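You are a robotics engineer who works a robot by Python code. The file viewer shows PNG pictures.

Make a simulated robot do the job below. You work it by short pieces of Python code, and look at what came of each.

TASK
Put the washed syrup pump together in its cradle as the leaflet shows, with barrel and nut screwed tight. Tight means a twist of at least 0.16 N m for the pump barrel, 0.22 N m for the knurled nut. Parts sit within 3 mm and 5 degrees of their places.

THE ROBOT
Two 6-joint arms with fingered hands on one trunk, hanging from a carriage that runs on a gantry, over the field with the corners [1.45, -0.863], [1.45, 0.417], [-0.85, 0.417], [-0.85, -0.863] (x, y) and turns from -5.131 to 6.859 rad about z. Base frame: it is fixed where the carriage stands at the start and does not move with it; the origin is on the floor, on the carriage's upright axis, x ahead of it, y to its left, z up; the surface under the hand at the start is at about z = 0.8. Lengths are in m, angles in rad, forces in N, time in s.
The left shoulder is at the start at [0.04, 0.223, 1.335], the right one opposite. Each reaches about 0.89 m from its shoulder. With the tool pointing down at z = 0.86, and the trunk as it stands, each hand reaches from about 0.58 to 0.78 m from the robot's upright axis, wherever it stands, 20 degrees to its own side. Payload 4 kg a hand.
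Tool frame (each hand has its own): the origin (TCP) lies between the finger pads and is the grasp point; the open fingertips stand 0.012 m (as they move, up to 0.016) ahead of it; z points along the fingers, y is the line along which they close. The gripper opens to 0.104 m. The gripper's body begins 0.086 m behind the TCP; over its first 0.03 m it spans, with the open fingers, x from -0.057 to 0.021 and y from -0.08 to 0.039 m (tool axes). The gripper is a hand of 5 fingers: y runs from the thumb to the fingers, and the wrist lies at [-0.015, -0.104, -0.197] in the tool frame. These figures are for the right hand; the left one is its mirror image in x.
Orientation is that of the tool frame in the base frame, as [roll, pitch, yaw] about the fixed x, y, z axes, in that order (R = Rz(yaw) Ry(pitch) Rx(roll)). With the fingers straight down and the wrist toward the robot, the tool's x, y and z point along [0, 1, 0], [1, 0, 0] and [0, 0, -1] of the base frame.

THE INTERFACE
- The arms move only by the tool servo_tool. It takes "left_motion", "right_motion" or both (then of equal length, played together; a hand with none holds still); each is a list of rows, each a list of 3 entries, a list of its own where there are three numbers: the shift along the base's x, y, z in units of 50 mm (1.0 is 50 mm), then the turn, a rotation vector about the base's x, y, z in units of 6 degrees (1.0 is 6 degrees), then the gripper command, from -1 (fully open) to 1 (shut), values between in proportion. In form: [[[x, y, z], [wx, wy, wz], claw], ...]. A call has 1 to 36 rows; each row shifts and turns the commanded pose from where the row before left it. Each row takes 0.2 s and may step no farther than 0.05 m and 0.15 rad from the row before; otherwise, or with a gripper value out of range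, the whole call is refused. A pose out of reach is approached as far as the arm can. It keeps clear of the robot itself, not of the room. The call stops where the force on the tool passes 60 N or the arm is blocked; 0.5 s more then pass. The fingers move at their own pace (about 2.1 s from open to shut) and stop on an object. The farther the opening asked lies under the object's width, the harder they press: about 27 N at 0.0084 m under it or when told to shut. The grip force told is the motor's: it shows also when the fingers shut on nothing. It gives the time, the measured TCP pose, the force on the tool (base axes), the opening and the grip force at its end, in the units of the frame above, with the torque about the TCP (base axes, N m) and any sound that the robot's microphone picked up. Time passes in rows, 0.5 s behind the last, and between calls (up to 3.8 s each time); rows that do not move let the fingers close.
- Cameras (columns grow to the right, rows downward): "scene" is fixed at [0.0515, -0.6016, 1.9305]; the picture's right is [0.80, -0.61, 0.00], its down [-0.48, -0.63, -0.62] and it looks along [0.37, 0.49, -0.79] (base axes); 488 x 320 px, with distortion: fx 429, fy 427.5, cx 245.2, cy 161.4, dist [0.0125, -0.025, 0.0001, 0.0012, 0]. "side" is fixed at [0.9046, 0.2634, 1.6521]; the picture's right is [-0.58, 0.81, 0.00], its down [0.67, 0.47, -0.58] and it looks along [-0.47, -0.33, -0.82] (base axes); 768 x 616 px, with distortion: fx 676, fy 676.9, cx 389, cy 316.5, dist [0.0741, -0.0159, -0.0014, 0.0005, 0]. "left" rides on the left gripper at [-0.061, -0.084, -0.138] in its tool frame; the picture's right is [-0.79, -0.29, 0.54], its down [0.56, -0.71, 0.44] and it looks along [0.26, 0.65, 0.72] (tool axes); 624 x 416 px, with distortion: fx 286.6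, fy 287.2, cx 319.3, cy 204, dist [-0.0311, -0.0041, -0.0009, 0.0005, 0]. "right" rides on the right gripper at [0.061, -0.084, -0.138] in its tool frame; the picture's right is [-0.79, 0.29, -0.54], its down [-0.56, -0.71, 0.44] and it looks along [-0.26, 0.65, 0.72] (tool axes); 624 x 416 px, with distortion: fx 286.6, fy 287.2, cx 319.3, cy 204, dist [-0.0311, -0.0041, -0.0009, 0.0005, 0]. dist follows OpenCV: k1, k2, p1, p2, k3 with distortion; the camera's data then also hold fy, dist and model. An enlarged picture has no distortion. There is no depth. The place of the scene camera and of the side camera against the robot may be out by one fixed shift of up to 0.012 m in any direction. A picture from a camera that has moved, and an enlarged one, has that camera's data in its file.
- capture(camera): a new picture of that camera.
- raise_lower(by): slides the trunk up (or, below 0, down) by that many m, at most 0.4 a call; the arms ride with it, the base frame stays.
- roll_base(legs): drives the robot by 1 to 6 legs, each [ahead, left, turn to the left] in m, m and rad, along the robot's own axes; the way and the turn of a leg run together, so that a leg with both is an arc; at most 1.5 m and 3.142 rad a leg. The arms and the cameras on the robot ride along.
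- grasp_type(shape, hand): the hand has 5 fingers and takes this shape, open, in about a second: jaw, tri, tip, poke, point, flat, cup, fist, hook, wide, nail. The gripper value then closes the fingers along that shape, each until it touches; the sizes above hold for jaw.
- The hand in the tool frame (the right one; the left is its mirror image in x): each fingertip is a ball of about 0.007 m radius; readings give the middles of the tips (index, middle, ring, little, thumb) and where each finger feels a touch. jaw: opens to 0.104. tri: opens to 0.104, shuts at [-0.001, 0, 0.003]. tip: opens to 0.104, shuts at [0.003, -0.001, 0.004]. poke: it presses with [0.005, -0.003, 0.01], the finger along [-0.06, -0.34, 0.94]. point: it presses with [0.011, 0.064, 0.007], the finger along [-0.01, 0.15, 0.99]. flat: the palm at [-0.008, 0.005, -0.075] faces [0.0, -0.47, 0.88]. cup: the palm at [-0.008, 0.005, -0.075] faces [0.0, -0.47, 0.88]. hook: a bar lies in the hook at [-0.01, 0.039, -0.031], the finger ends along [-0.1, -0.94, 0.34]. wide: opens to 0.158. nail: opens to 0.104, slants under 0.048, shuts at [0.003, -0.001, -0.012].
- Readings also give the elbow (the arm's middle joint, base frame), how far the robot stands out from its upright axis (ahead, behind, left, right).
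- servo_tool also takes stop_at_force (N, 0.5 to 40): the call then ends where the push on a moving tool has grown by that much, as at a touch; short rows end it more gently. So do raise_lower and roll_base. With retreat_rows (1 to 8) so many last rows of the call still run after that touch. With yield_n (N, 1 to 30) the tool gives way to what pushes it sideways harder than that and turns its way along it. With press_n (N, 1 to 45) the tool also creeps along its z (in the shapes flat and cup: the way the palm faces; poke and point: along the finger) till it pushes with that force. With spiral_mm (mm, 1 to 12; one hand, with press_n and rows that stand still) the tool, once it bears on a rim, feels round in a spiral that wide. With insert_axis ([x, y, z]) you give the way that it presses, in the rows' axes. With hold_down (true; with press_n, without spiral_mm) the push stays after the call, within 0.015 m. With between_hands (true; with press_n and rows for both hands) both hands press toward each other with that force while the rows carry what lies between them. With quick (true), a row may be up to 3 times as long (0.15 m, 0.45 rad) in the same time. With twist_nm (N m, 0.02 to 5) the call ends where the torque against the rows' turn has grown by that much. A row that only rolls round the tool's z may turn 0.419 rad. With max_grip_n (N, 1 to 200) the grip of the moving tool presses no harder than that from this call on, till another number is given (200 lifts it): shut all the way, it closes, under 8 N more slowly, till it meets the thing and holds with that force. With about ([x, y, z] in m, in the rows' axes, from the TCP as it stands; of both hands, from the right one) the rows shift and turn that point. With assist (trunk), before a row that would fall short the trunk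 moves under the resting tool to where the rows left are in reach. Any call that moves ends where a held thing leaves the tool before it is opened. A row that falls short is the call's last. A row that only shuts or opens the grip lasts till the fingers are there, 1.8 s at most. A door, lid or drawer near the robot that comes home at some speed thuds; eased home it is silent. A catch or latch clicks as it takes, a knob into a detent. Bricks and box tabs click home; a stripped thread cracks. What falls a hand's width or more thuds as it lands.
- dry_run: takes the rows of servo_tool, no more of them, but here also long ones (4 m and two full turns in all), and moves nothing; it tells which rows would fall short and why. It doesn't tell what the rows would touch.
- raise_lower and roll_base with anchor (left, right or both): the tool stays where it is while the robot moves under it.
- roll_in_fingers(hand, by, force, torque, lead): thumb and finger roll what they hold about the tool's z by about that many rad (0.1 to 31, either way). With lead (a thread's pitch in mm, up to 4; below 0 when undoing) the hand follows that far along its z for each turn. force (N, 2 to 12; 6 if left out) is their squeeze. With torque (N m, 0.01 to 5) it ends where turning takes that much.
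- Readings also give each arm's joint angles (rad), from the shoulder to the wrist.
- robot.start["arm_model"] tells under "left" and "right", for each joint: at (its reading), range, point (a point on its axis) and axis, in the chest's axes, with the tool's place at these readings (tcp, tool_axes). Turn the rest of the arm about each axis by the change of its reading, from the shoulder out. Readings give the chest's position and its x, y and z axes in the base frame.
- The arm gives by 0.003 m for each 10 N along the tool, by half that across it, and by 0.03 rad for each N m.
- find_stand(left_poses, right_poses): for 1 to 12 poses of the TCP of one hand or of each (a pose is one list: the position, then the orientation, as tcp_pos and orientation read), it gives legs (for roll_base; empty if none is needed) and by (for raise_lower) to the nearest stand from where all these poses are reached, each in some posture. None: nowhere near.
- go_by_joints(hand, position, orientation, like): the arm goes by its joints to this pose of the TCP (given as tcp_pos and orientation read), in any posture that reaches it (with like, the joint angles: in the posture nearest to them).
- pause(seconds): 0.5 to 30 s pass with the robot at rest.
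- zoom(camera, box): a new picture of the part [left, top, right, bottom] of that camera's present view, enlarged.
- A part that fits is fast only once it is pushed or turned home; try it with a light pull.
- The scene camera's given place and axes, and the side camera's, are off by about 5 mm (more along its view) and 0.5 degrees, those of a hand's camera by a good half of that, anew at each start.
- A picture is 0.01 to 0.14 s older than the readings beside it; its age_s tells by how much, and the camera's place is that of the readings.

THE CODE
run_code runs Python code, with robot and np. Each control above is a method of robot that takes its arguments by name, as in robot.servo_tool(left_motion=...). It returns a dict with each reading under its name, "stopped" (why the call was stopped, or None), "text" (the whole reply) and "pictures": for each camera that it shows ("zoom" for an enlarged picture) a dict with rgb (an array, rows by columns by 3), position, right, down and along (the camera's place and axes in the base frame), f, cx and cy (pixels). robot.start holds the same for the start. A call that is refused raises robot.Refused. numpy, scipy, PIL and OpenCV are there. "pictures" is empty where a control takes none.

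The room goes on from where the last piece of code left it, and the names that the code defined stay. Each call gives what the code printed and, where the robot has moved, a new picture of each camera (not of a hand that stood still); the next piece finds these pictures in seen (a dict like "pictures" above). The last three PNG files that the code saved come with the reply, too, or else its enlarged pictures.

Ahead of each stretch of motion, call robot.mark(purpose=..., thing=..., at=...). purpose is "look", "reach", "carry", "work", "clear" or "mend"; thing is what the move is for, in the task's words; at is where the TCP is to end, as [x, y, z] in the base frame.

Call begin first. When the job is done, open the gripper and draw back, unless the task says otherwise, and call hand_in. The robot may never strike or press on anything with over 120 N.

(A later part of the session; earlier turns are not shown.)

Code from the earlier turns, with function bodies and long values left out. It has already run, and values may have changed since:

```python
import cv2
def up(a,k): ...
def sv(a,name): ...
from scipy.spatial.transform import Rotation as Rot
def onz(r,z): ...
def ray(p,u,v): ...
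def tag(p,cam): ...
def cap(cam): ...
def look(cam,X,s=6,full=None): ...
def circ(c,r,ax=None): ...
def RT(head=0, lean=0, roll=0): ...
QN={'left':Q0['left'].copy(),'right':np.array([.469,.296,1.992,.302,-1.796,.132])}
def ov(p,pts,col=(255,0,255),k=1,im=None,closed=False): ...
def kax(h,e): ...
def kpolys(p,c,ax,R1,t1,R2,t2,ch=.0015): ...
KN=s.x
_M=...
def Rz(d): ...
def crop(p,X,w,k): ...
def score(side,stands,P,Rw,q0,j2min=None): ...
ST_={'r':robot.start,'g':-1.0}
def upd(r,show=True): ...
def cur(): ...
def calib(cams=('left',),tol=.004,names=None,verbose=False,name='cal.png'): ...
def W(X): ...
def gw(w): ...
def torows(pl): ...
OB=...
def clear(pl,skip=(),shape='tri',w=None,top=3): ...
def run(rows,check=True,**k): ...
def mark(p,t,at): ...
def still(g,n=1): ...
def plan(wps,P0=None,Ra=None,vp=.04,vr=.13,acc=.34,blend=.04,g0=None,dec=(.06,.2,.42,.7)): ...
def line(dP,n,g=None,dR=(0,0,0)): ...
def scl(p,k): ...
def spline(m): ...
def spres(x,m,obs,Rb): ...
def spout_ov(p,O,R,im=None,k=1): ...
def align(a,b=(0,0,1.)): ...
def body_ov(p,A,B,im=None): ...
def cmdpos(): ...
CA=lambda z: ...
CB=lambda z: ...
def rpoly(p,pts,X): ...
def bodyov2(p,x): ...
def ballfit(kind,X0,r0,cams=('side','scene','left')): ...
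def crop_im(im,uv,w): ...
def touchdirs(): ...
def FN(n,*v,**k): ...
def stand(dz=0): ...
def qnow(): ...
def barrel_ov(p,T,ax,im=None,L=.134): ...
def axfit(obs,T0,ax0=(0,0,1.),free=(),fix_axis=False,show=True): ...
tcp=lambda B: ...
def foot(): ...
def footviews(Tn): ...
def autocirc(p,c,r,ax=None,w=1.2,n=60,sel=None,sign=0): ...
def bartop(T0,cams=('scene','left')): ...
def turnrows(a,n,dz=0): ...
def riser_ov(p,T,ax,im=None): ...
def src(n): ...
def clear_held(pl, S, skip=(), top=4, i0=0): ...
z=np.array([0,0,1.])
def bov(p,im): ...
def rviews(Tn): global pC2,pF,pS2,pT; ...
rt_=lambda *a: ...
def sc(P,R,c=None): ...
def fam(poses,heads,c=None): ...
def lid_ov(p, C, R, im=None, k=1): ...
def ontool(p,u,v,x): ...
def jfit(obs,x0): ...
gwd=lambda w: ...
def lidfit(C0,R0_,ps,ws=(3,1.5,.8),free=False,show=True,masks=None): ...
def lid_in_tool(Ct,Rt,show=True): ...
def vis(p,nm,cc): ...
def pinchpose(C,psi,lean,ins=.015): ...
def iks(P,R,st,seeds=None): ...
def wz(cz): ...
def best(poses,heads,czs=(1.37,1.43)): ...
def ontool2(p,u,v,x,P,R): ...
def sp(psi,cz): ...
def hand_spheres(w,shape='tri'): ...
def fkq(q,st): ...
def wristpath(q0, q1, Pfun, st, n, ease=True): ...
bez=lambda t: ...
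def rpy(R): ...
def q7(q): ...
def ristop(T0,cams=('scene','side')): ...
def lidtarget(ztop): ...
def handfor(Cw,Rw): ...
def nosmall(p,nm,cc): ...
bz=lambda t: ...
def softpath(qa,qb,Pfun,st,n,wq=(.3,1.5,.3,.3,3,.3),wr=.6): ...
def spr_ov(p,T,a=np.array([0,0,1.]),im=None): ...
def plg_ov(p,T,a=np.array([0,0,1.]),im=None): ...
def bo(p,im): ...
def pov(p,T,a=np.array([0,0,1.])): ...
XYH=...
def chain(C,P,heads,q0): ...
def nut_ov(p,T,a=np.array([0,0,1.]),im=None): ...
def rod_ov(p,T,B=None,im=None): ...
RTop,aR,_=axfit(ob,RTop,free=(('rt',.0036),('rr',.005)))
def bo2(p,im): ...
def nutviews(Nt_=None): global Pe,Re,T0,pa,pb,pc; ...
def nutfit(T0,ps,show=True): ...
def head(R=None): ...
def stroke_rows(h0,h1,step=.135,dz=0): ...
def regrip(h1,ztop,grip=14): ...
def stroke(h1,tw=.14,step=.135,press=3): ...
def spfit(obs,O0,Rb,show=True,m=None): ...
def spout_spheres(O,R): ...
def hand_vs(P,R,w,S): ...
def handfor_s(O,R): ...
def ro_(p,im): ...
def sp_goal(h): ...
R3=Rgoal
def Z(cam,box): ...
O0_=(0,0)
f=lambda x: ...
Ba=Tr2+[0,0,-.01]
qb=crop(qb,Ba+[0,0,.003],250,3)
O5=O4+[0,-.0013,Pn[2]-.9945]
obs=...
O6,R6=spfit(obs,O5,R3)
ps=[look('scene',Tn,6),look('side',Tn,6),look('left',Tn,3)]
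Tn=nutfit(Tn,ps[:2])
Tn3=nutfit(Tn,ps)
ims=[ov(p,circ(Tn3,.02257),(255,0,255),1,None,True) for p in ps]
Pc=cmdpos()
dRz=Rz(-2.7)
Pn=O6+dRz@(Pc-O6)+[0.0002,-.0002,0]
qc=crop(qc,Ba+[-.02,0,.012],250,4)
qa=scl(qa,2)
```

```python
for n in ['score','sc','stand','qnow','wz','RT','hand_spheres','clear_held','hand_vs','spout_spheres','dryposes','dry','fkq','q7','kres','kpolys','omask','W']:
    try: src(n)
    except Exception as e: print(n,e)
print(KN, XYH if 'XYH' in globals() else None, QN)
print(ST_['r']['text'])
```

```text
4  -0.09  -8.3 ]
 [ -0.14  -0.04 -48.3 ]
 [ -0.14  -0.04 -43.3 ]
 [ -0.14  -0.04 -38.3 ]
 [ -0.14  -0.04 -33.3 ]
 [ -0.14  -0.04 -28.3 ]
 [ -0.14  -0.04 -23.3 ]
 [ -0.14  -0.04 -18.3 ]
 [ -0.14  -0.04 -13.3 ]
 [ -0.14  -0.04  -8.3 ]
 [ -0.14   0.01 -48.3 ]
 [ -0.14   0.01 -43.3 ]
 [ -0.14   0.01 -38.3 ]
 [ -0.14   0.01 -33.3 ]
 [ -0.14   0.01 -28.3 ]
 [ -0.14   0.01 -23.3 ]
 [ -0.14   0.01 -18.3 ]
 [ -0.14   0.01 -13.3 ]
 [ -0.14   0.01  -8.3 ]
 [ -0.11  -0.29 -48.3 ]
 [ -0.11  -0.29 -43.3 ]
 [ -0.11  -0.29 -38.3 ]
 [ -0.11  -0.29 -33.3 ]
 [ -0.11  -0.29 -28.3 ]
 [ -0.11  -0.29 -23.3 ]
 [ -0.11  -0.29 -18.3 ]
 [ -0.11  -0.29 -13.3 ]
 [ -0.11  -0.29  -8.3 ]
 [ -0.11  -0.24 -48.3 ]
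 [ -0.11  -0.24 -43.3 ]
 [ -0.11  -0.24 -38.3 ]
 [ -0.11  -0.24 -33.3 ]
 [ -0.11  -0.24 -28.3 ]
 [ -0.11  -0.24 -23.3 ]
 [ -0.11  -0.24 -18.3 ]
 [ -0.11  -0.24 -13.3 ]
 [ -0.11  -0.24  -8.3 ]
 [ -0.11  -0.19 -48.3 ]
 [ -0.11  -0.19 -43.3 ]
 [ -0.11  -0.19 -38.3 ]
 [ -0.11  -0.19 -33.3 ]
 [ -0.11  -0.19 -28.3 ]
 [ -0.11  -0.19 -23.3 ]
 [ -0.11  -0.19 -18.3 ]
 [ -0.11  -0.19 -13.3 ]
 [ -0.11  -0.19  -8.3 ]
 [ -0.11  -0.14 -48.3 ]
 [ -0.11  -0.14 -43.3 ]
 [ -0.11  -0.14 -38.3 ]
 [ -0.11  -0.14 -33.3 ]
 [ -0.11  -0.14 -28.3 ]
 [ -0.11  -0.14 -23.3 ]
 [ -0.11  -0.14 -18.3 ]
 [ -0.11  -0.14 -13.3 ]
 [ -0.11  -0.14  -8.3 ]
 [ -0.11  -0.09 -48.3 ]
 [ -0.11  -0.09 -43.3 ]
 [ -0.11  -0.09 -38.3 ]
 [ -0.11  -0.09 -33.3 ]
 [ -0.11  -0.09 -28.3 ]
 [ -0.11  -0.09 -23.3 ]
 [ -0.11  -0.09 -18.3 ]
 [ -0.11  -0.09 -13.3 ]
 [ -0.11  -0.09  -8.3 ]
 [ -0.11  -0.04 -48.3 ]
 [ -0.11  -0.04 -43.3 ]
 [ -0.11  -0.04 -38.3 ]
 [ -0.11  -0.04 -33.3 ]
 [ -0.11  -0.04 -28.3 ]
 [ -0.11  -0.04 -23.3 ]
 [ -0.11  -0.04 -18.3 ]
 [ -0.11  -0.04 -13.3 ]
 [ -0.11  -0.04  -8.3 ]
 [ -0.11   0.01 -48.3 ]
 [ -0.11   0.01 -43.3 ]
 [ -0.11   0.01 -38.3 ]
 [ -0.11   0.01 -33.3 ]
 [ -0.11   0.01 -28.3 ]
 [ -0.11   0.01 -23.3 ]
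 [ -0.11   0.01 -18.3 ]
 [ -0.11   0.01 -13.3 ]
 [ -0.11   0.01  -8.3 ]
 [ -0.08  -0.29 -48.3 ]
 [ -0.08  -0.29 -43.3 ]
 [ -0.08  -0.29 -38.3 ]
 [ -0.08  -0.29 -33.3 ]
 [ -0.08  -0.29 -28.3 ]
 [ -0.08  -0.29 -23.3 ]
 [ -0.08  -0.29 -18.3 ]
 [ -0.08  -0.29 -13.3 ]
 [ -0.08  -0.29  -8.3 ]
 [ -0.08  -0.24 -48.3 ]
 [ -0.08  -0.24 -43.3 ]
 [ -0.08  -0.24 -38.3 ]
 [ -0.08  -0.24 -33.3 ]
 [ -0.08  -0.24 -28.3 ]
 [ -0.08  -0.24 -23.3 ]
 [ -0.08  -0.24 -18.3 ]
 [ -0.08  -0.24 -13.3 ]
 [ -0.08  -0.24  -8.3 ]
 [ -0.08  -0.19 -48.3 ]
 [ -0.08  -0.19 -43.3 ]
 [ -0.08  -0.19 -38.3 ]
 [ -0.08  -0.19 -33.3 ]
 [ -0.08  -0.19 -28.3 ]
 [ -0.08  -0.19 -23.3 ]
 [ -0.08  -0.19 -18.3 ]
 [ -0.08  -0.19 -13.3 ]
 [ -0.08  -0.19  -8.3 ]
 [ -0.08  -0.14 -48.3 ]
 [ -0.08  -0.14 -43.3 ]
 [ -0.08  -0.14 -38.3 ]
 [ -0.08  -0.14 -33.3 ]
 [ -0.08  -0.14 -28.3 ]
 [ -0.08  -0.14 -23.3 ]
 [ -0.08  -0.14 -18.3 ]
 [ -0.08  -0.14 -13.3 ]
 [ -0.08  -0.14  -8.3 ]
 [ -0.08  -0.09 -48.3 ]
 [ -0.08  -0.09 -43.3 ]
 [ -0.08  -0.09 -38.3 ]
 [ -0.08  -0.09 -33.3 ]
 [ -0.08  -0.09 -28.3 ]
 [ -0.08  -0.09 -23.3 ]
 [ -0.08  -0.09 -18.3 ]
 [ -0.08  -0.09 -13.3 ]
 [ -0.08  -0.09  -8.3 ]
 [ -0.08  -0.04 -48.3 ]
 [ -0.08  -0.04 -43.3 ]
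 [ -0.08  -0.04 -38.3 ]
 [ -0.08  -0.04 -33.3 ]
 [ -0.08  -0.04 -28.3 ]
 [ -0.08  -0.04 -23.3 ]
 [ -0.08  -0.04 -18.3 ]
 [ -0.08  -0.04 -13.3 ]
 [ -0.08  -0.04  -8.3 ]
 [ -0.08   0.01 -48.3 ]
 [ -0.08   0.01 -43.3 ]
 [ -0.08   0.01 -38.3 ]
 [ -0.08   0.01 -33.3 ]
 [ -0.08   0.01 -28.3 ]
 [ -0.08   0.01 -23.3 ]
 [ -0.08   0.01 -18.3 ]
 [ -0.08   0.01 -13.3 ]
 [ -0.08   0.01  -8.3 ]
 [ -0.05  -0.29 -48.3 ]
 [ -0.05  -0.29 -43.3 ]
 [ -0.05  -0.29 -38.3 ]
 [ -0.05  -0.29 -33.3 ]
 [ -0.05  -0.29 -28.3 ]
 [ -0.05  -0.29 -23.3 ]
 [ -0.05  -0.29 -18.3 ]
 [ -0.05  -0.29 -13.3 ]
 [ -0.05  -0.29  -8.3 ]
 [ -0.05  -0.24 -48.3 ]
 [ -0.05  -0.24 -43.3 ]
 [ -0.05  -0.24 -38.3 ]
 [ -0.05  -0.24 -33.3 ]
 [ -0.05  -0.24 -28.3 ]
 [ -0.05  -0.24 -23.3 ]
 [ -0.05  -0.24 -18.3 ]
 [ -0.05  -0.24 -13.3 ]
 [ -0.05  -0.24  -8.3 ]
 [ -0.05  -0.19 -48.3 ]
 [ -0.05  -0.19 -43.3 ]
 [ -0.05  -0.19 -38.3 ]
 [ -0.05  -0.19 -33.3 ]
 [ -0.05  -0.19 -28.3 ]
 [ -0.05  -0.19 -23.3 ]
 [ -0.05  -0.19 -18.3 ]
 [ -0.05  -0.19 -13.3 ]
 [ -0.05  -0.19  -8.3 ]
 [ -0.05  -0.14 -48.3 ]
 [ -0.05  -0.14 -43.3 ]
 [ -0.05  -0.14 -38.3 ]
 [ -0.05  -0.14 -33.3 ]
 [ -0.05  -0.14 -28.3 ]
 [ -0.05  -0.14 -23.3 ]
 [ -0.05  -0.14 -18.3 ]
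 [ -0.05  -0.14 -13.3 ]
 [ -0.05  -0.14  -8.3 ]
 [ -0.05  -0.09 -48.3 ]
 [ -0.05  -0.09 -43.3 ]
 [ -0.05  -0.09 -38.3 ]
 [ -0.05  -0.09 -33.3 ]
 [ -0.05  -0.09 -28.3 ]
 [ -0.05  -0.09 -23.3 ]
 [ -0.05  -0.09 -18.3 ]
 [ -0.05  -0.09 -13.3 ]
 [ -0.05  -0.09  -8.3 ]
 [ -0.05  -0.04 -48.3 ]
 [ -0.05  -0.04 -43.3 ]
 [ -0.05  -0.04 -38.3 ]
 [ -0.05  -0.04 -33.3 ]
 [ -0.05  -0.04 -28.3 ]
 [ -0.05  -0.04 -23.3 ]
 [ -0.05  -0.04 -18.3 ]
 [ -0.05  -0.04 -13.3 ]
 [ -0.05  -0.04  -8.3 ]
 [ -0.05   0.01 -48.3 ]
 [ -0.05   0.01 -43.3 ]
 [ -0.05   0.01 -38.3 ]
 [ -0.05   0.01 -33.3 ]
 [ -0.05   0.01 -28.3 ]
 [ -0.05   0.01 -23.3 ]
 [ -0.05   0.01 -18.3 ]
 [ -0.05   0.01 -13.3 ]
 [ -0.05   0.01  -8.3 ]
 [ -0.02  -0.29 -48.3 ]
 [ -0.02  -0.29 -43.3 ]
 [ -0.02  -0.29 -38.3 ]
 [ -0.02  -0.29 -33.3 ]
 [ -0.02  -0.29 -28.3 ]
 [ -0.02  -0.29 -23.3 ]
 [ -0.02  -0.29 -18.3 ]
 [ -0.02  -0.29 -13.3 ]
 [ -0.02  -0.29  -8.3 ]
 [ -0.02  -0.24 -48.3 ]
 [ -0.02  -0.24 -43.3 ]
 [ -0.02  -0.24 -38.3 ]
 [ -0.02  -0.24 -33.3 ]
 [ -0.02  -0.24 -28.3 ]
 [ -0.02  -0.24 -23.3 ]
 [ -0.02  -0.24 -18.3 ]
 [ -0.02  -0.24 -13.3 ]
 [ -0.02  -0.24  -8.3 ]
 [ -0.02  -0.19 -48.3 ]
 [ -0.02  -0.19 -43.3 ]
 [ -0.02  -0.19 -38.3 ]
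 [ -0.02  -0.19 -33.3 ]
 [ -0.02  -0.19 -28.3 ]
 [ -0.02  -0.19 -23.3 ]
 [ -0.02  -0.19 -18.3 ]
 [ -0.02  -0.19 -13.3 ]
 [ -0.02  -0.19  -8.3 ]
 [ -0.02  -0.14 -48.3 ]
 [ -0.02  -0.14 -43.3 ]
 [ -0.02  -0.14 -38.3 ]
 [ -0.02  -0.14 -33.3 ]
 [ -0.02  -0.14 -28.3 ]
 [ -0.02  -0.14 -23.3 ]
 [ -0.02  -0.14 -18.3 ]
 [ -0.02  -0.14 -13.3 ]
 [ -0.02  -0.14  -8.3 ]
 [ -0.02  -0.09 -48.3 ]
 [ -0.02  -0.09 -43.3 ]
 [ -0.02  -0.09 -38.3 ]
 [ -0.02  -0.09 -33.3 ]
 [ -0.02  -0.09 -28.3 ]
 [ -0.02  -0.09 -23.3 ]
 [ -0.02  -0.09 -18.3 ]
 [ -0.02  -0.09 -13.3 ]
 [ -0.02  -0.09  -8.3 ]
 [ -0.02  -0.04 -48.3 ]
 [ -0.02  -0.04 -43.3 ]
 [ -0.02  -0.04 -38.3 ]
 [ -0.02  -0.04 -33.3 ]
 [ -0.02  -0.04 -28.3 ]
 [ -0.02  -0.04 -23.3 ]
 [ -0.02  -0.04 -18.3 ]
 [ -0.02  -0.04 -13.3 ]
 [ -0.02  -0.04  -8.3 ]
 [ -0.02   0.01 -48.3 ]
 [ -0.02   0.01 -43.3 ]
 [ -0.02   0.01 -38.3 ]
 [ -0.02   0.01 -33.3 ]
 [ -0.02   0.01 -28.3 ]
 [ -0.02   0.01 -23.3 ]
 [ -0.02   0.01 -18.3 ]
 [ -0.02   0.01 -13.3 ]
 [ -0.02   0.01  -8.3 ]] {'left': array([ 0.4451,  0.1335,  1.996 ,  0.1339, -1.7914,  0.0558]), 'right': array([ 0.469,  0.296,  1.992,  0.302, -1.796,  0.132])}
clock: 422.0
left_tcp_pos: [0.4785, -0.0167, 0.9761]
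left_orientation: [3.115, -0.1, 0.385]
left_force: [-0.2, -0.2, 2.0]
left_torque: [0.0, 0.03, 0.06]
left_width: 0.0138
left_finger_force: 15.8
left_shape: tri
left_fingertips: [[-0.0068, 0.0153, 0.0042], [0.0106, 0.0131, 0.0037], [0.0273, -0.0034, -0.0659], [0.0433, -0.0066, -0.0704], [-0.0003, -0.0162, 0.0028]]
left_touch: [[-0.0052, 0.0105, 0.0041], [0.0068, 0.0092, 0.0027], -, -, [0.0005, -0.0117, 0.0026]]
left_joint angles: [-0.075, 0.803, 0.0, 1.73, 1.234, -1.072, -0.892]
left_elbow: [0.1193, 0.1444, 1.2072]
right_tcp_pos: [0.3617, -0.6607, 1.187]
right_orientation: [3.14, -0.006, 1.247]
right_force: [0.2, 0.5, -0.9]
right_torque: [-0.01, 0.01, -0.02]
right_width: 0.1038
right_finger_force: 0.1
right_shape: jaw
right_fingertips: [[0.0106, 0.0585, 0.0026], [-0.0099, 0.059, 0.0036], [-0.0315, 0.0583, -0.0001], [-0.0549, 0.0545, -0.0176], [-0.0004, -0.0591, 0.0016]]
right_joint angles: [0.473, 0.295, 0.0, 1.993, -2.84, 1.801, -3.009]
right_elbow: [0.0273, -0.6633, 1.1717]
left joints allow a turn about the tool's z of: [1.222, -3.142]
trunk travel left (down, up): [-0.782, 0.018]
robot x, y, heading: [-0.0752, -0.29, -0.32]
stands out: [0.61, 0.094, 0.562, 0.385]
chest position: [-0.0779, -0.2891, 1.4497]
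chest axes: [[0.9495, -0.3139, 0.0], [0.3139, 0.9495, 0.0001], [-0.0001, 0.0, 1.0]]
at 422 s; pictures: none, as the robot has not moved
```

```python
Kc=W(KN[:3]); ka=kax(KN[3],KN[4]); print(Kc,ka)
pk=look('side',Kc,6); pk=crop(pk,Kc,300,3)
im=np.asarray(pk['rgb']).copy()
for q in kpolys(pk,Kc,ka,*KN[5:9]): cv2.polylines(im,[np.round(q).astype(np.int32)],True,(0,0,255),1)
sv(im,'f0.png')
def kgrip(roll,spin=0,dz=0.):
    R=Rot.from_rotvec(ka*np.radians(spin)).as_matrix()@RT(np.degrees(KN[3])-90,0,roll)
    return Kc+ka*dz-R@np.array([.001,-.001,.004]),R
for roll in (-38,-42,-46):
    for spin in (-20,-10,0,10,20):
        P,R=kgrip(roll,spin); 
        print(roll,spin,np.degrees(np.arccos(-R[:,2]@ka)).round(1),clear([(P,R,0)],skip=('knob',),w=.058,top=4),(P+R@[.015,-.104,-.197]).round(3))
```

```text
[0.5469 0.1072 0.821 ] [0.8085 0.3977 0.4338]
-38 -20 26.3 [('table', np.float64(3.8), 0), ('rack', np.float64(9.8), 0), ('pegR', np.float64(24.9), 0), ('pegRi', np.float64(28.6), 0)] [0.629 0.285 0.935]
-38 -10 26.3 [('rack', np.float64(8.9), 0), ('table', np.float64(9.3), 0), ('pegR', np.float64(25.1), 0), ('cradle', np.float64(30.6), 0)] [0.625 0.273 0.954]
-38 0 26.3 [('table', np.float64(7.3), 0), ('rack', np.float64(7.8), 0), ('pegR', np.float64(26.0), 0), ('cradle', np.float64(30.1), 0)] [0.622 0.259 0.971]
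-38 10 26.3 [('table', np.float64(1.7), 0), ('rack', np.float64(4.9), 0), ('pegR', np.float64(22.7), 0), ('cradle', np.float64(30.3), 0)] [0.622 0.243 0.986]
-38 20 26.3 [('table', np.float64(-3.6), 0), ('rack', np.float64(2.6), 0), ('pegR', np.float64(18.5), 0), ('cradle', np.float64(31.1), 0)] [0.625 0.224 0.998]
-42 -20 22.3 [('table', np.float64(3.8), 0), ('rack', np.float64(5.9), 0), ('pegRi', np.float64(20.5), 0), ('pegR', np.float64(22.1), 0)] [0.64  0.285 0.926]
-42 -10 22.3 [('rack', np.float64(4.9), 0), ('table', np.float64(9.2), 0), ('pegR', np.float64(23.0), 0), ('pegRi', np.float64(28.2), 0)] [0.635 0.276 0.944]
-42 0 22.3 [('rack', np.float64(3.6), 0), ('table', np.float64(6.8), 0), ('pegR', np.float64(23.1), 0), ('cradle', np.float64(30.7), 0)] [0.631 0.264 0.961]
-42 10 22.3 [('rack', np.float64(0.7), 0), ('table', np.float64(1.2), 0), ('pegR', np.float64(20.8), 0), ('cradle', np.float64(30.9), 0)] [0.63  0.249 0.976]
-42 20 22.3 [('table', np.float64(-4.1), 0), ('rack', np.float64(-1.5), 0), ('pegR', np.float64(15.3), 0), ('cradle', np.float64(31.7), 0)] [0.631 0.233 0.989]
-46 -20 18.3 [('rack', np.float64(2.1), 0), ('table', np.float64(3.7), 0), ('pegRi', np.float64(12.4), 0), ('pegR', np.float64(19.5), 0)] [0.65  0.285 0.916]
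-46 -10 18.3 [('rack', np.float64(1.0), 0), ('table', np.float64(8.4), 0), ('pegRi', np.float64(19.3), 0), ('pegR', np.float64(21.1), 0)] [0.644 0.278 0.934]
-46 0 18.3 [('rack', np.float64(-0.7), 0), ('table', np.float64(6.4), 0), ('pegR', np.float64(20.5), 0), ('pegRi', np.float64(26.7), 0)] [0.64  0.268 0.951]
-46 10 18.3 [('rack', np.float64(-3.6), 0), ('table', np.float64(0.7), 0), ('pegR', np.float64(18.6), 0), ('cradle', np.float64(31.5), 0)] [0.638 0.255 0.966]
-46 20 18.3 [('rack', np.float64(-5.5), 0), ('table', np.float64(-4.5), 0), ('pegR', np.float64(12.6), 0), ('cradle', np.float64(32.3), 0)] [0.638 0.241 0.98 ]
at 422 s; pictures: f0.png
```

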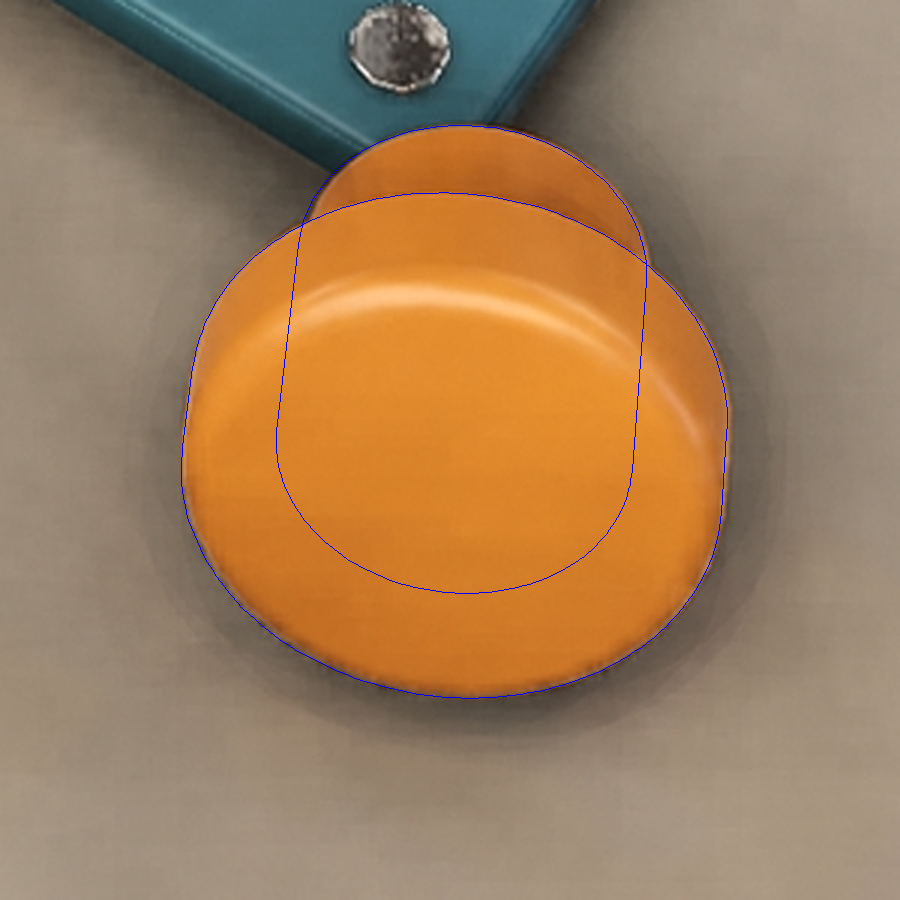

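```python
Pk,Rk=kgrip(-42,-6,-.0005)
Kt=Rk.T@(Kc-Pk); Ka=Rk.T@ka; print(Kt,Ka)
def kplace(hd,z,Kt=Kt,Ka=Ka,T=None):
    T=RTop if T is None else T
    R=align(Rk@Ka)@Rk; R=Rz(hd-head(R))@R
    return np.array([T[0],T[1],z])-R@Kt,R
G=np.array([[x,y,h] for x in np.arange(-.11,.05,.03) for y in np.arange(-.29,.07,.04) for h in np.arange(-43.3,0,5)])
res={}
for cz in (1.28,1.32,1.36,1.40,1.45):
    C=np.c_[G,np.full(len(G),cz)]
    m=np.minimum(sc(Pk,Rk,C),sc(Pk-Rk[:,2]*.06,Rk,C)); res['pick',cz]=m
    mm=[]
    for hd in (-70,-50,-30,-10,10,30):
        a=np.minimum(sc(*kplace(hd,1.085),C),sc(*kplace(hd,1.035),C)); mm.append(a)
    res['place',cz]=np.array(mm)
    both=np.minimum(m,np.max(mm,0)); i=np.argmax(both)
    print(cz,'pick best',m.max().round(2),G[np.argmax(m)],'place',np.max(mm,1).round(2),'both',both[i].round(2),G[i],np.array(mm)[:,i].round(2))
```

```text
[ 0.0012 -0.001   0.0035] [ 0.3793  0.     -0.9253]
1.28 pick best 0.73 [  0.04   0.03 -38.3 ] place [0.49 0.41 0.34 0.25 0.21 0.17] both 0.02 [ -0.08   0.03 -33.3 ] [ 0.02 -1.    0.02 -0.05 -0.02 -1.  ]
1.32 pick best 0.78 [  0.04   0.03 -38.3 ] place [0.56 0.46 0.36 0.33 0.27 0.23] both 0.05 [ -0.05   0.03 -38.3 ] [-1.   -1.    0.05 -0.02  0.01 -1.  ]
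1.36 pick best 0.73 [  0.04   0.03 -43.3 ] place [0.58 0.49 0.43 0.38 0.36 0.3 ] both 0.1 [ -0.05   0.03 -43.3 ] [-1.   -1.    0.1   0.08 -1.   -1.  ]
1.4 pick best 0.75 [  0.04   0.03 -43.3 ] place [0.62 0.53 0.53 0.48 0.44 0.38] both 0.09 [ -0.02   0.03 -43.3 ] [-1.   -1.    0.09 -0.01  0.03 -1.  ]
1.45 pick best 0.37 [  0.04   0.03 -43.3 ] place [0.7  0.64 0.63 0.6  0.53 0.42] both -0.04 [  0.04  -0.01 -43.3 ] [-1.   -1.   -0.08 -0.26 -0.21 -0.04]
at 422 s; pictures: none, as the robot has not moved
```

```python
czs=(1.28,1.32,1.36,1.40)
pk_=np.array([res['pick',c] for c in czs]); pl_=res['place',1.45]
tot=np.minimum(pk_.max(0),pl_.max(0))
for i in np.argsort(-tot)[:14]:
    cz=czs[pk_[:,i].argmax()]; hd=(-70,-50,-30,-10,10,30)[pl_[:,i].argmax()]
    q1=score('left',[np.r_[G[i],cz]],Pk,Rk,qnow())[1][0]; q2=score('left',[np.r_[G[i],1.45]],*kplace(hd,1.06),q1)[1][0]
    print(G[i].round(2),tot[i].round(2),pk_[:,i].round(2),pl_[:,i].round(2),q1.round(2),q2.round(2))
print(_M['left'][5],qnow())
```

```text
[ -0.08   0.03 -38.3 ] 0.33 [ 0.36 -1.   -1.   -1.  ] [0.21 0.26 0.33 0.16 0.15 0.07] [ 0.37  0.76  0.94  1.71 -1.53 -0.77] [-0.01 -0.    2.09 -0.4  -1.45 -0.07]
[ -0.08   0.03 -43.3 ] 0.32 [ 0.44  0.19 -1.   -1.  ] [ 0.16  0.2   0.3   0.32  0.17 -1.  ] [ 0.19  0.89  1.01  1.9  -1.44 -0.78] [ 0.01  0.04  2.03 -0.58 -1.61  0.3 ]
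[ -0.08  -0.01 -43.3 ] 0.29 [ 0.36 -1.   -1.   -1.  ] [-1.    0.15  0.22  0.29  0.13 -1.  ] [ 0.18  0.94  0.93  1.96 -1.49 -0.86] [-1.08  2.57  2.32  2.86  1.09 -0.29]
[ -0.05  -0.01 -43.3 ] 0.29 [ 0.54  0.45 -0.03 -1.  ] [-1.    0.08  0.16  0.29  0.14 -1.  ] [-0.03  1.01  1.13  2.1  -1.35 -0.83] [-1.08  2.57  2.4   2.86  1.15 -0.13]
[ -0.05  -0.05 -38.3 ] 0.28 [ 0.36  0.17 -1.   -1.  ] [-1.    0.09  0.16  0.28  0.19  0.  ] [ 0.15  0.93  1.01  1.94 -1.51 -0.85] [-1.1   2.57  2.38  2.86  1.16 -0.21]
[ -0.05  -0.05 -33.3 ] 0.27 [ 0.27 -1.   -1.   -1.  ] [0.13 0.14 0.22 0.27 0.18 0.1 ] [ 0.33  0.8   0.95  1.74 -1.61 -0.83] [-0.06 -0.03  2.11 -0.57 -1.53  0.13]
[ -0.05   0.03 -28.3 ] 0.26 [ 0.3   0.06 -1.   -1.  ] [ 0.26 -0.11 -0.39 -1.   -0.42 -0.29] [ 0.49  0.55  0.99  1.48 -1.62 -0.71] [-0.01 -0.    2.2   0.18 -1.47 -0.81]
[ -0.08  -0.01 -38.3 ] 0.25 [ 0.25 -1.   -1.   -1.  ] [0.18 0.2  0.29 0.36 0.22 0.04] [ 0.36  0.81  0.86  1.76 -1.58 -0.84] [ 0.    0.04  2.04 -0.55 -1.57  0.23]
[ -0.05  -0.01 -28.3 ] 0.25 [ 0.26 -1.   -1.   -1.  ] [ 0.2   0.25 -0.11 -0.27 -0.25 -0.15] [ 0.49  0.61  0.94  1.53 -1.65 -0.78] [-0.06 -0.04  2.21 -0.09 -1.41 -0.55]
[ -0.02  -0.09 -33.3 ] 0.25 [ 0.33  0.28 -1.   -1.  ] [-1.    0.04  0.09  0.21  0.25  0.06] [ 0.14  0.91  1.06  1.91 -1.55 -0.86] [-1.05  2.57  2.43  2.86  1.08  0.12]
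[ -0.05  -0.01 -38.3 ] 0.25 [ 0.43  0.38 -1.   -1.  ] [0.1  0.13 0.22 0.25 0.19 0.04] [ 0.16  0.88  1.1   1.89 -1.46 -0.77] [-0.05 -0.04  2.11 -0.62 -1.56  0.2 ]
[ -0.05   0.03 -43.3 ] 0.24 [ 0.59  0.53  0.28 -1.  ] [ 0.09  0.13  0.24  0.24  0.18 -1.  ] [ 0.01  0.95  1.21  2.02 -1.31 -0.74] [-0.05 -0.05  2.09 -0.66 -1.59  0.26]
[ -0.02  -0.01 -43.3 ] 0.23 [ 0.58  0.62  0.48 -0.03] [-1.    0.02  0.1   0.23  0.16 -1.  ] [-0.1   0.95  1.14  2.09 -1.3  -0.89] [-1.09  2.57  2.48  2.86  1.21  0.06]
[  0.01  -0.13 -28.3 ] 0.22 [ 0.27  0.24 -1.   -1.  ] [-1.    0.02  0.04  0.14  0.22  0.13] [ 0.16  0.88  1.09  1.87 -1.61 -0.87] [-1.07  2.57  2.48  2.86  1.15  0.16]
[[-1.1519  2.9671]
 [-0.4014  2.5656]
 [ 0.0349  2.5133]
 [-2.8623  2.8623]
 [-2.0071  2.0071]
 [-3.002   3.002 ]] [-0.075  0.803  1.73   1.234 -1.072 -0.892]
at 422 s; pictures: none, as the robot has not moved
```

```python
OB['spoutV']=('c',.4785,-.0175,.012,.95,1.013); OB['spoutH']=('b',.395,.48,-.026,-.011,1.015)
S0=stand(); S1=[-.05,-.01,-38.3,1.30]
def restand(P,R,Sa,Sb):
    D=Rz(Sb[2]-Sa[2]); return np.array([Sb[0],Sb[1],Sb[3]])+D@(np.array(P)-[Sa[0],Sa[1],Sa[3]]),D@R
def track(pl,S,q0):
    q=q0; ms=[]
    for P,R,g in pl:
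        m,qq,_=score('left',[S],P,R,q); q=qq[0]; ms.append(m[0])
    return np.array(ms),q
Pc=cmdpos(); Rr=cur()[1]
for up_,back in ((.075,.06),(.06,.07),(.09,.05)):
    Ppre=Pk-Rk[:,2]*back+[0,0,up_]
    Pa,Ra_=restand(Ppre,Rk,S1,S0)
    pl=plan([(Pc+[0,0,.06],Rr,gw(.04)),(Pc+[0,0,.095],Rr,gw(.05)),(Pa,Ra_,gw(.058))],Pc,Rr,g0=gw(.036),vp=.025,vr=.12,blend=.03)
    ms,q=track(pl,S0,qnow()); print(Ppre.round(3),Pa.round(3),len(pl),ms.round(2),q.round(2))
    print('  ',clear(pl,skip=('spoutV','spoutH'),top=4),round(1000*min(hand_vs(P,R,(1-g)/2*.104,spout_spheres(O6,R6)) for P,R,g in pl),1))
    dr=[restand(Pa,Ra_,S0,[S0[0]+t*(S1[0]-S0[0]),S0[1]+t*(S1[1]-S0[1]),S0[2]+t*(S1[2]-S0[2]),S0[3]])+(gw(.058),) for t in np.linspace(0,1,12)]
    dn=[(Ppre+[0,0,z],Rk,gw(.058)) for z in np.linspace(.15,0,12)]
    ap=plan([(Pk-Rk[:,2]*.03,Rk),(Pk,Rk)],Ppre,Rk,g0=gw(.058),vp=.02)
    print('  ',clear(dr),clear(dn),clear(ap,skip=('knob',)),track(ap,S1,q)[0].round(2))
```

```text
[0.583 0.127 0.944] [0.47  0.056 1.094] 16 [0.78 0.76 0.72 0.67 0.62 0.62 0.69 0.78 0.86 0.78 0.69 0.6  0.54 0.5  0.49 0.48] [ 0.21  1.05  1.17  2.02 -1.53 -0.63]
   [('nutP', np.float64(6.3), 0), ('riserP', np.float64(9.8), 0), ('pump', np.float64(13.3), 0), ('rod', np.float64(16.0), 0)] 11.5
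   [('rod', np.float64(44.5), 0), ('spoutV', np.float64(79.9), 0), ('spoutH', np.float64(80.9), 0)] [('lidP', np.float64(58.5), 11), ('nutP', np.float64(86.6), 10), ('pump', np.float64(92.5), 10)] [('rack', np.float64(4.4), 11), ('table', np.float64(10.2), 11), ('pegR', np.float64(23.7), 9)] [0.48 0.48 0.48 0.48 0.48 0.48 0.48 0.48 0.5  0.51 0.52 0.52]
[0.589 0.13  0.936] [0.475 0.062 1.086] 16 [0.78 0.76 0.72 0.67 0.62 0.62 0.7  0.79 0.85 0.76 0.67 0.57 0.51 0.47 0.45 0.44] [ 0.26  1.02  1.11  1.97 -1.57 -0.66]
   [('nutP', np.float64(6.3), 0), ('riserP', np.float64(9.8), 0), ('pump', np.float64(13.3), 0), ('rod', np.float64(16.0), 0)] 11.5
   [('rod', np.float64(38.2), 0), ('spoutV', np.float64(76.8), 0), ('spoutH', np.float64(78.6), 0)] [('lidP', np.float64(65.1), 11), ('knob', np.float64(90.0), 11), ('nutP', np.float64(93.3), 9)] [('rack', np.float64(4.4), 10), ('table', np.float64(10.2), 10), ('pegR', np.float64(23.7), 8)] [0.44 0.44 0.45 0.46 0.46 0.47 0.48 0.5  0.51 0.52 0.52]
[0.578 0.124 0.952] [0.466 0.051 1.101] 16 [0.78 0.76 0.72 0.67 0.62 0.62 0.68 0.76 0.85 0.8  0.72 0.64 0.58 0.54 0.52 0.52] [ 0.16  1.08  1.23  2.06 -1.49 -0.61]
   [('nutP', np.float64(6.3), 0), ('riserP', np.float64(9.8), 0), ('pump', np.float64(13.3), 0), ('rod', np.float64(16.0), 0)] 11.5
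   [('rod', np.float64(51.6), 0), ('spoutV', np.float64(83.9), 0), ('spoutH', np.float64(84.4), 0)] [('lidP', np.float64(52.7), 11), ('nutP', np.float64(80.0), 11), ('pump', np.float64(85.9), 11)] [('rack', np.float64(4.4), 11), ('table', np.float64(10.2), 11), ('pegR', np.float64(23.7), 9)] [0.52 0.52 0.51 0.51 0.5  0.49 0.48 0.48 0.5  0.51 0.52 0.52]
at 422 s; pictures: scene, side
```

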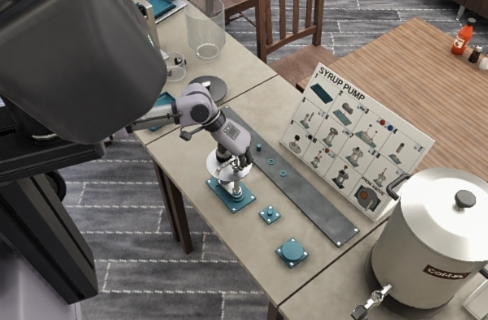

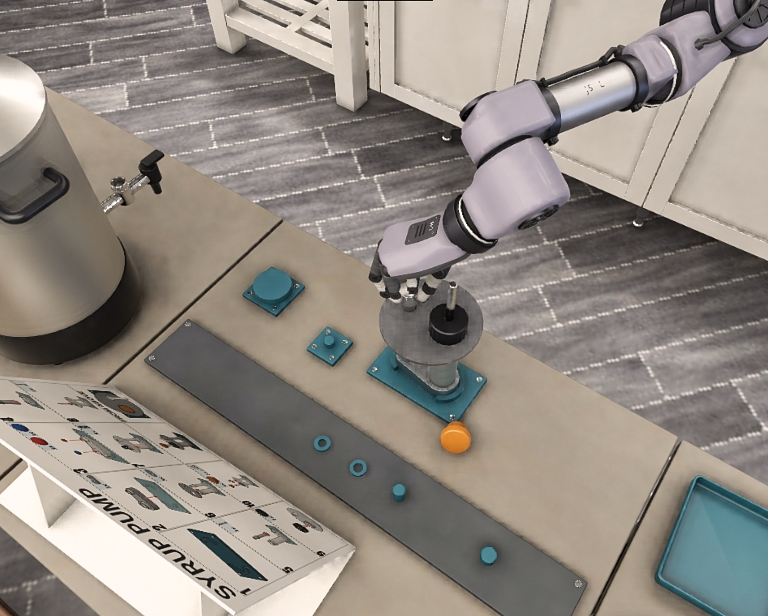

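```python
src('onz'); fs=cap('scene')
for nm,uv in (('jar foot',(207,52)),('glass foot',(175,78)),('disc',(210,86)),('tray near',(160,125)),('leaflet top left',(318,65))):
    print(nm,onz(fs,uv,.803))
Ppre=Pk-Rk[:,2]*.06+[0,0,.07]
for P in (Ppre,Pk):
    m,q,pts=score('left',[S1],P,Rk,np.array([.21,1.05,1.17,2.02,-1.53,-.63])); print(m,q.round(2)); print(pts[0].round(3))
z=tag(Z('scene',[110,0,290,140]),'scene'); sv(up(z['rgb'],2),'f0.png')
```

```text
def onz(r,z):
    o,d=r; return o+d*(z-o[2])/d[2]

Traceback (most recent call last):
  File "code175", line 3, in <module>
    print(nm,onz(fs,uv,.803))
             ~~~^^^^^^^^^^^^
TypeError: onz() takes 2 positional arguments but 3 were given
at 422 s; pictures: none, as the robot has not moved
```

```python
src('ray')
for nm,uv in (('jar foot',(207,52)),('glass foot',(175,78)),('disc',(210,86)),('tray near',(160,125))):
    try: print(nm,onz(ray(fs,uv),.803))
    except TypeError: print(nm,onz(ray(fs,*uv),.803))
Ppre=Pk-Rk[:,2]*.06+[0,0,.07]
for P in (Ppre,Pk):
    m,q,pts=score('left',[S1],P,Rk,np.array([.21,1.05,1.17,2.02,-1.53,-.63])); print(m,q.round(2)); print(pts[0].round(3))
z=tag(Z('scene',[110,0,290,140]),'scene'); sv(up(z['rgb'],2),'f0.png')
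```

```text
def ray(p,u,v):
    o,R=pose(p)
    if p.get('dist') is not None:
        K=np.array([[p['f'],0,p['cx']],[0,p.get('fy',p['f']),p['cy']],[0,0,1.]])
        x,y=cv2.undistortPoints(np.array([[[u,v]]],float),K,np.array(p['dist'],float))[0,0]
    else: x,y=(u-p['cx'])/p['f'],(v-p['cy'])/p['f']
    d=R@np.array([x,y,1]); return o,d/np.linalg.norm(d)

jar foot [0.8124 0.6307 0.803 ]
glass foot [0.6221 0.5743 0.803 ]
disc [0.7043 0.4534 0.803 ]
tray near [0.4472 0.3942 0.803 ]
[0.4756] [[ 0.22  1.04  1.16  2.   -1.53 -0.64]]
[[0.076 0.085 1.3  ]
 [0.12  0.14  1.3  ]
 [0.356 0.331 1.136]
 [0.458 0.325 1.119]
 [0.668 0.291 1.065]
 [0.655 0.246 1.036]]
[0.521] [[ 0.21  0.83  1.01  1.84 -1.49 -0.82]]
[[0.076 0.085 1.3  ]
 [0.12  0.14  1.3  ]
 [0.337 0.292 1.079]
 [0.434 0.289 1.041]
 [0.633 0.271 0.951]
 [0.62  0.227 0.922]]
at 422 s; pictures: f0.png
```

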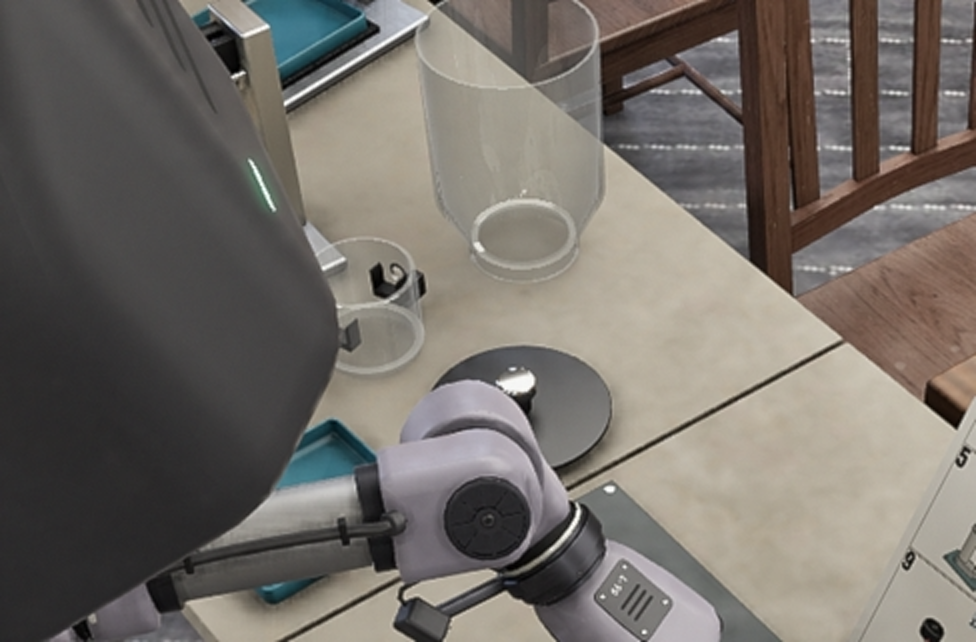

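```python
Pc=cmdpos(); Rr=cur()[1]
Pa,Ra_=restand(Ppre,Rk,S1,S0)
pl=plan([(Pc+[0,0,.06],Rr,gw(.04)),(Pc+[0,0,.092],Rr,gw(.05)),(Pa,Ra_,gw(.058))],Pc,Rr,g0=gw(.036),vp=.025,vr=.12,blend=.03)
rows=still(gw(.036),1)+torows(pl); print(clear(pl,skip=('spoutV','spoutH'),top=4))
mark('clear','spout',Pa)
r=run(rows)
pa=look('side',O6+[-.01,.02,0],5); pc=look('scene',O6+[-.02,.02,0],6)
sv(spout_ov(scl(pa,1.5),O6,R6) if False else spout_ov(pa,O6,R6),'f0.png'); sv(spout_ov(scl(pc,2),O6,R6),'f1.png')
```

```text
[('nutP', np.float64(6.3), 0), ('riserP', np.float64(9.8), 0), ('pump', np.float64(13.3), 0), ('rod', np.float64(16.0), 0)]
t 427.1 stopped None | P [0.4705 0.0562 1.0911] head -46.7 z [-0.434 -0.516 -0.739] F [0.1, -1.0, 0.0] T [0.02, 0.05, 0.0] w 0.0577 gf 0.1
    left joints allow a turn about the tool's z of: [0.349, -1.745]
at 427 s; pictures: scene, left, side, f0.png, f1.png
```

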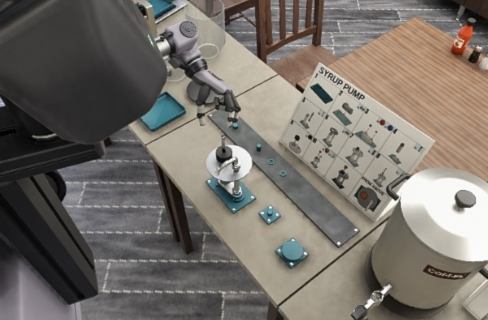

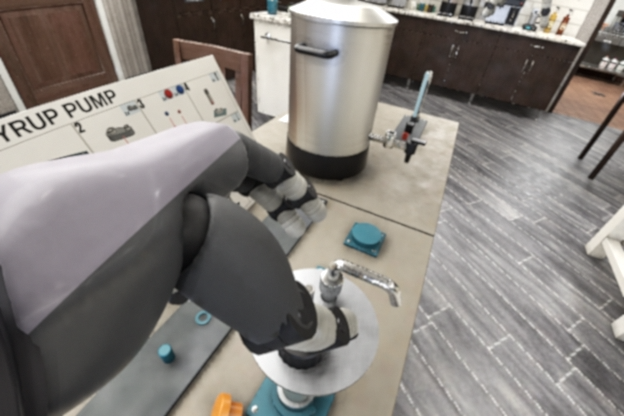

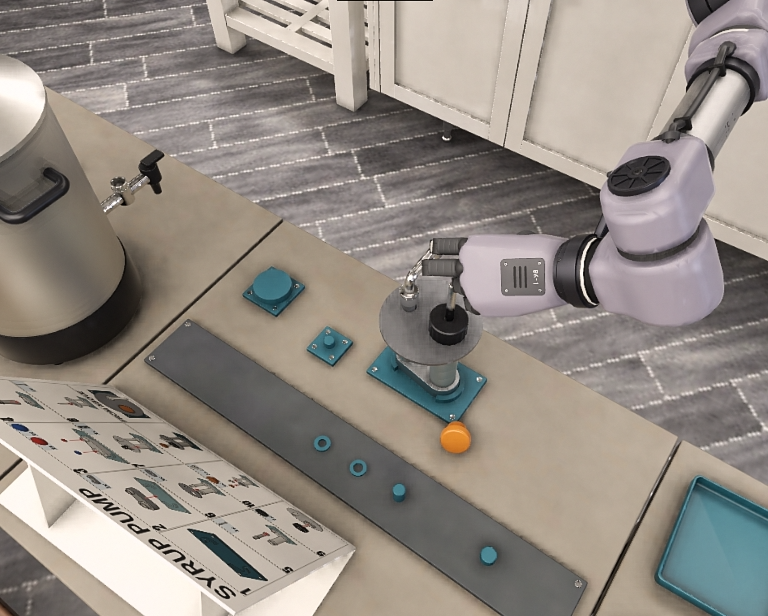

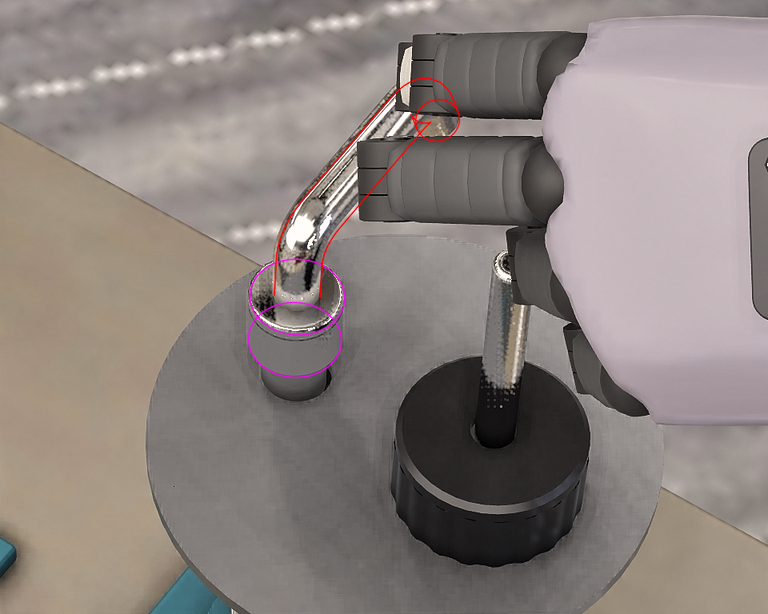

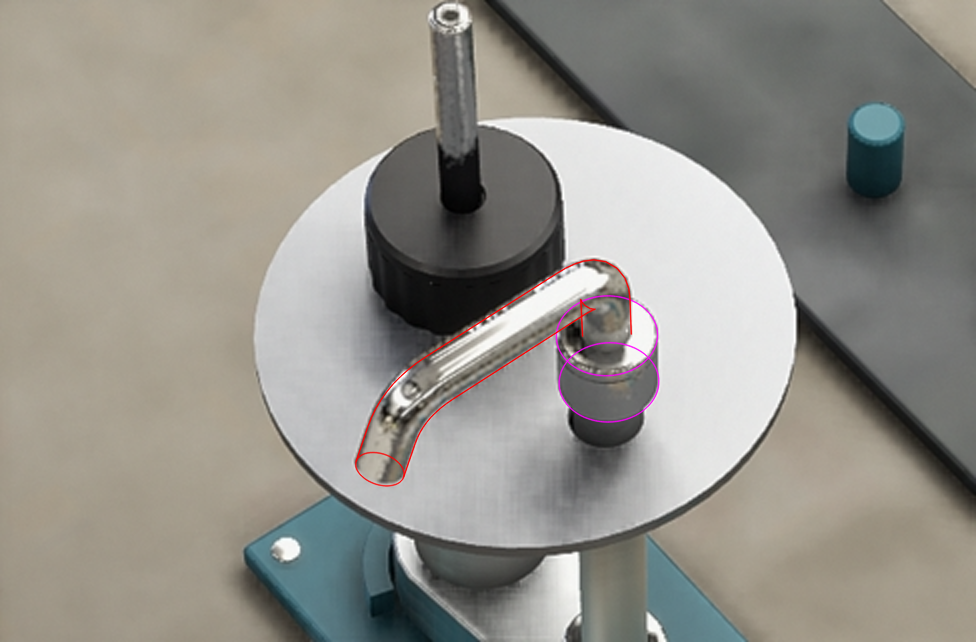

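```python
S0=stand(); th=np.radians(S1[2]-S0[2]); A_=np.array([[np.sin(th),-(1-np.cos(th))],[1-np.cos(th),np.sin(th)]])/th
ch=(Rz(-S0[2])@[S1[0]-S0[0],S1[1]-S0[1],0])[:2]; leg=np.linalg.solve(A_,ch); print(S0,leg)
mark('reach','orange knob',Ppre+[0,0,.15])
r=upd(robot.roll_base(legs=[[float(leg[0]),float(leg[1]),float(th)]])); print(stand(),r['right_tcp_pos'])
P,R=cur(); print(clear([(P+[0,0,-z],R,gw(.058)) for z in np.linspace(0,.15,12)]))
```

```text
[-0.0779, -0.2891, np.float64(-18.293630149146423), 1.4497] [-0.1083  0.2603]
t 429.2 stopped None | P [0.5855 0.1063 1.0892] head -68.0 z [-0.593 -0.321 -0.738] F [0.4, -0.4, -0.7] T [0.01, -0.01, -0.05] w 0.0577 gf 0.1
[-0.0512, -0.0144, np.float64(-39.70506258062998), 1.4494] [0.2221, -0.5221, 1.1869]
[('lidP', np.float64(48.9), 11), ('nutP', np.float64(80.8), 10), ('knob', np.float64(86.3), 11)]
at 429 s; pictures: scene, right, left, side
```

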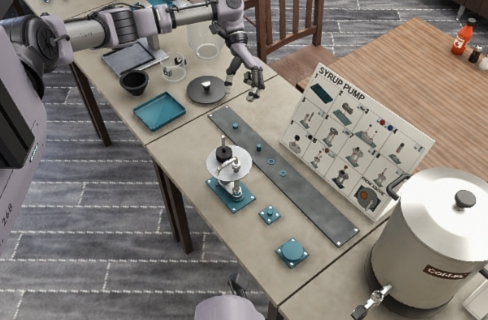

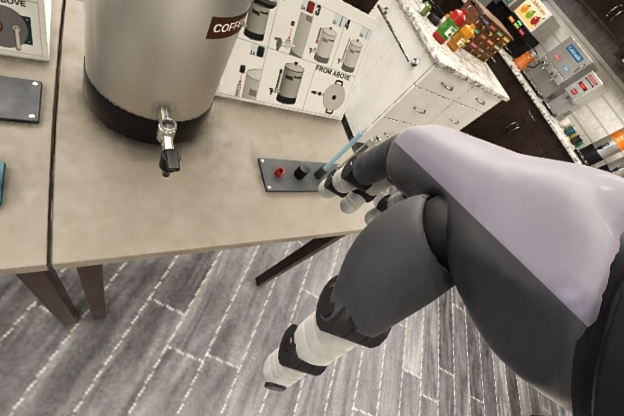

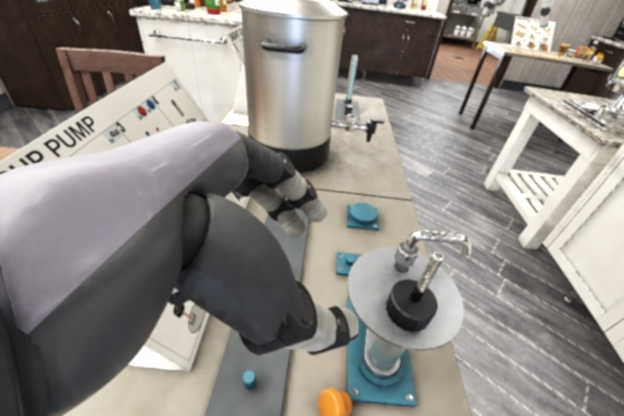

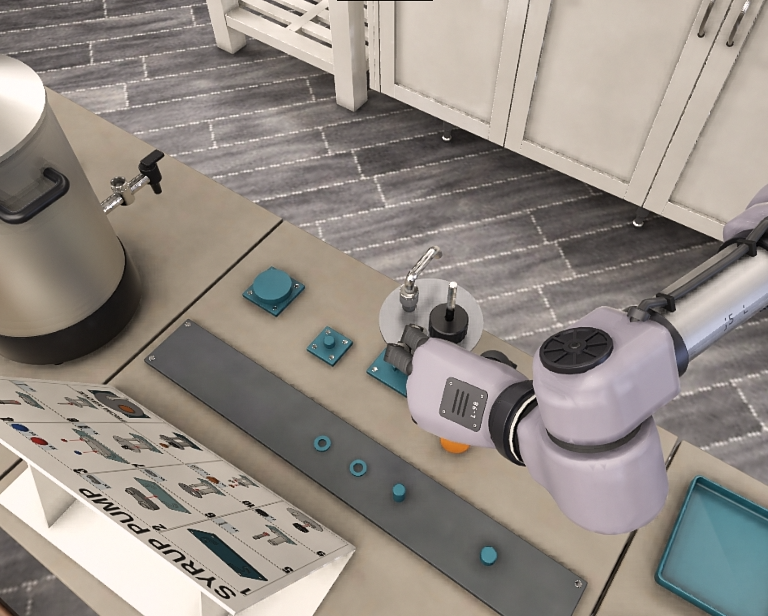

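```python
calib(('left',),name=None)
ps=[look('scene',RTop,6),look('side',RTop,6),look('left',RTop,6)]
cs=[crop(ps[0],RTop,100,6),crop(ps[1],RTop,150,4),crop(ps[2],RTop,200,3)]
ims=[]
for p in cs:
    im=None
    for d_,r_ in ((0,.0037),(.001,.005)): im=ov(p,circ(RTop-[0,0,d_],r_),(255,0,255),1,im,True)
    ims.append(np.asarray(im))
sv(np.vstack([np.hstack(ims),np.hstack([np.asarray(p['rgb']) for p in cs])]),'f0.png')
```

```text
le c3 [-0.7 -0.1]; le c4 [-0.9 -0.1]; le p1 [-1.3 -0.2]; le p4 [-1.4 -0.3]; 
resid mm rms 0.11 [('r3', 'scene', None, np.float64(0.51)), ('r3', 'left', ('left', 94), np.float64(0.39)), ('p4', 'left', ('left', 124), np.float64(0.31)), ('p1', 'left', ('left', 119), np.float64(0.29)), ('r4', 'left', ('left', 94), np.float64(0.28))]
at 429 s; pictures: f0.png
```

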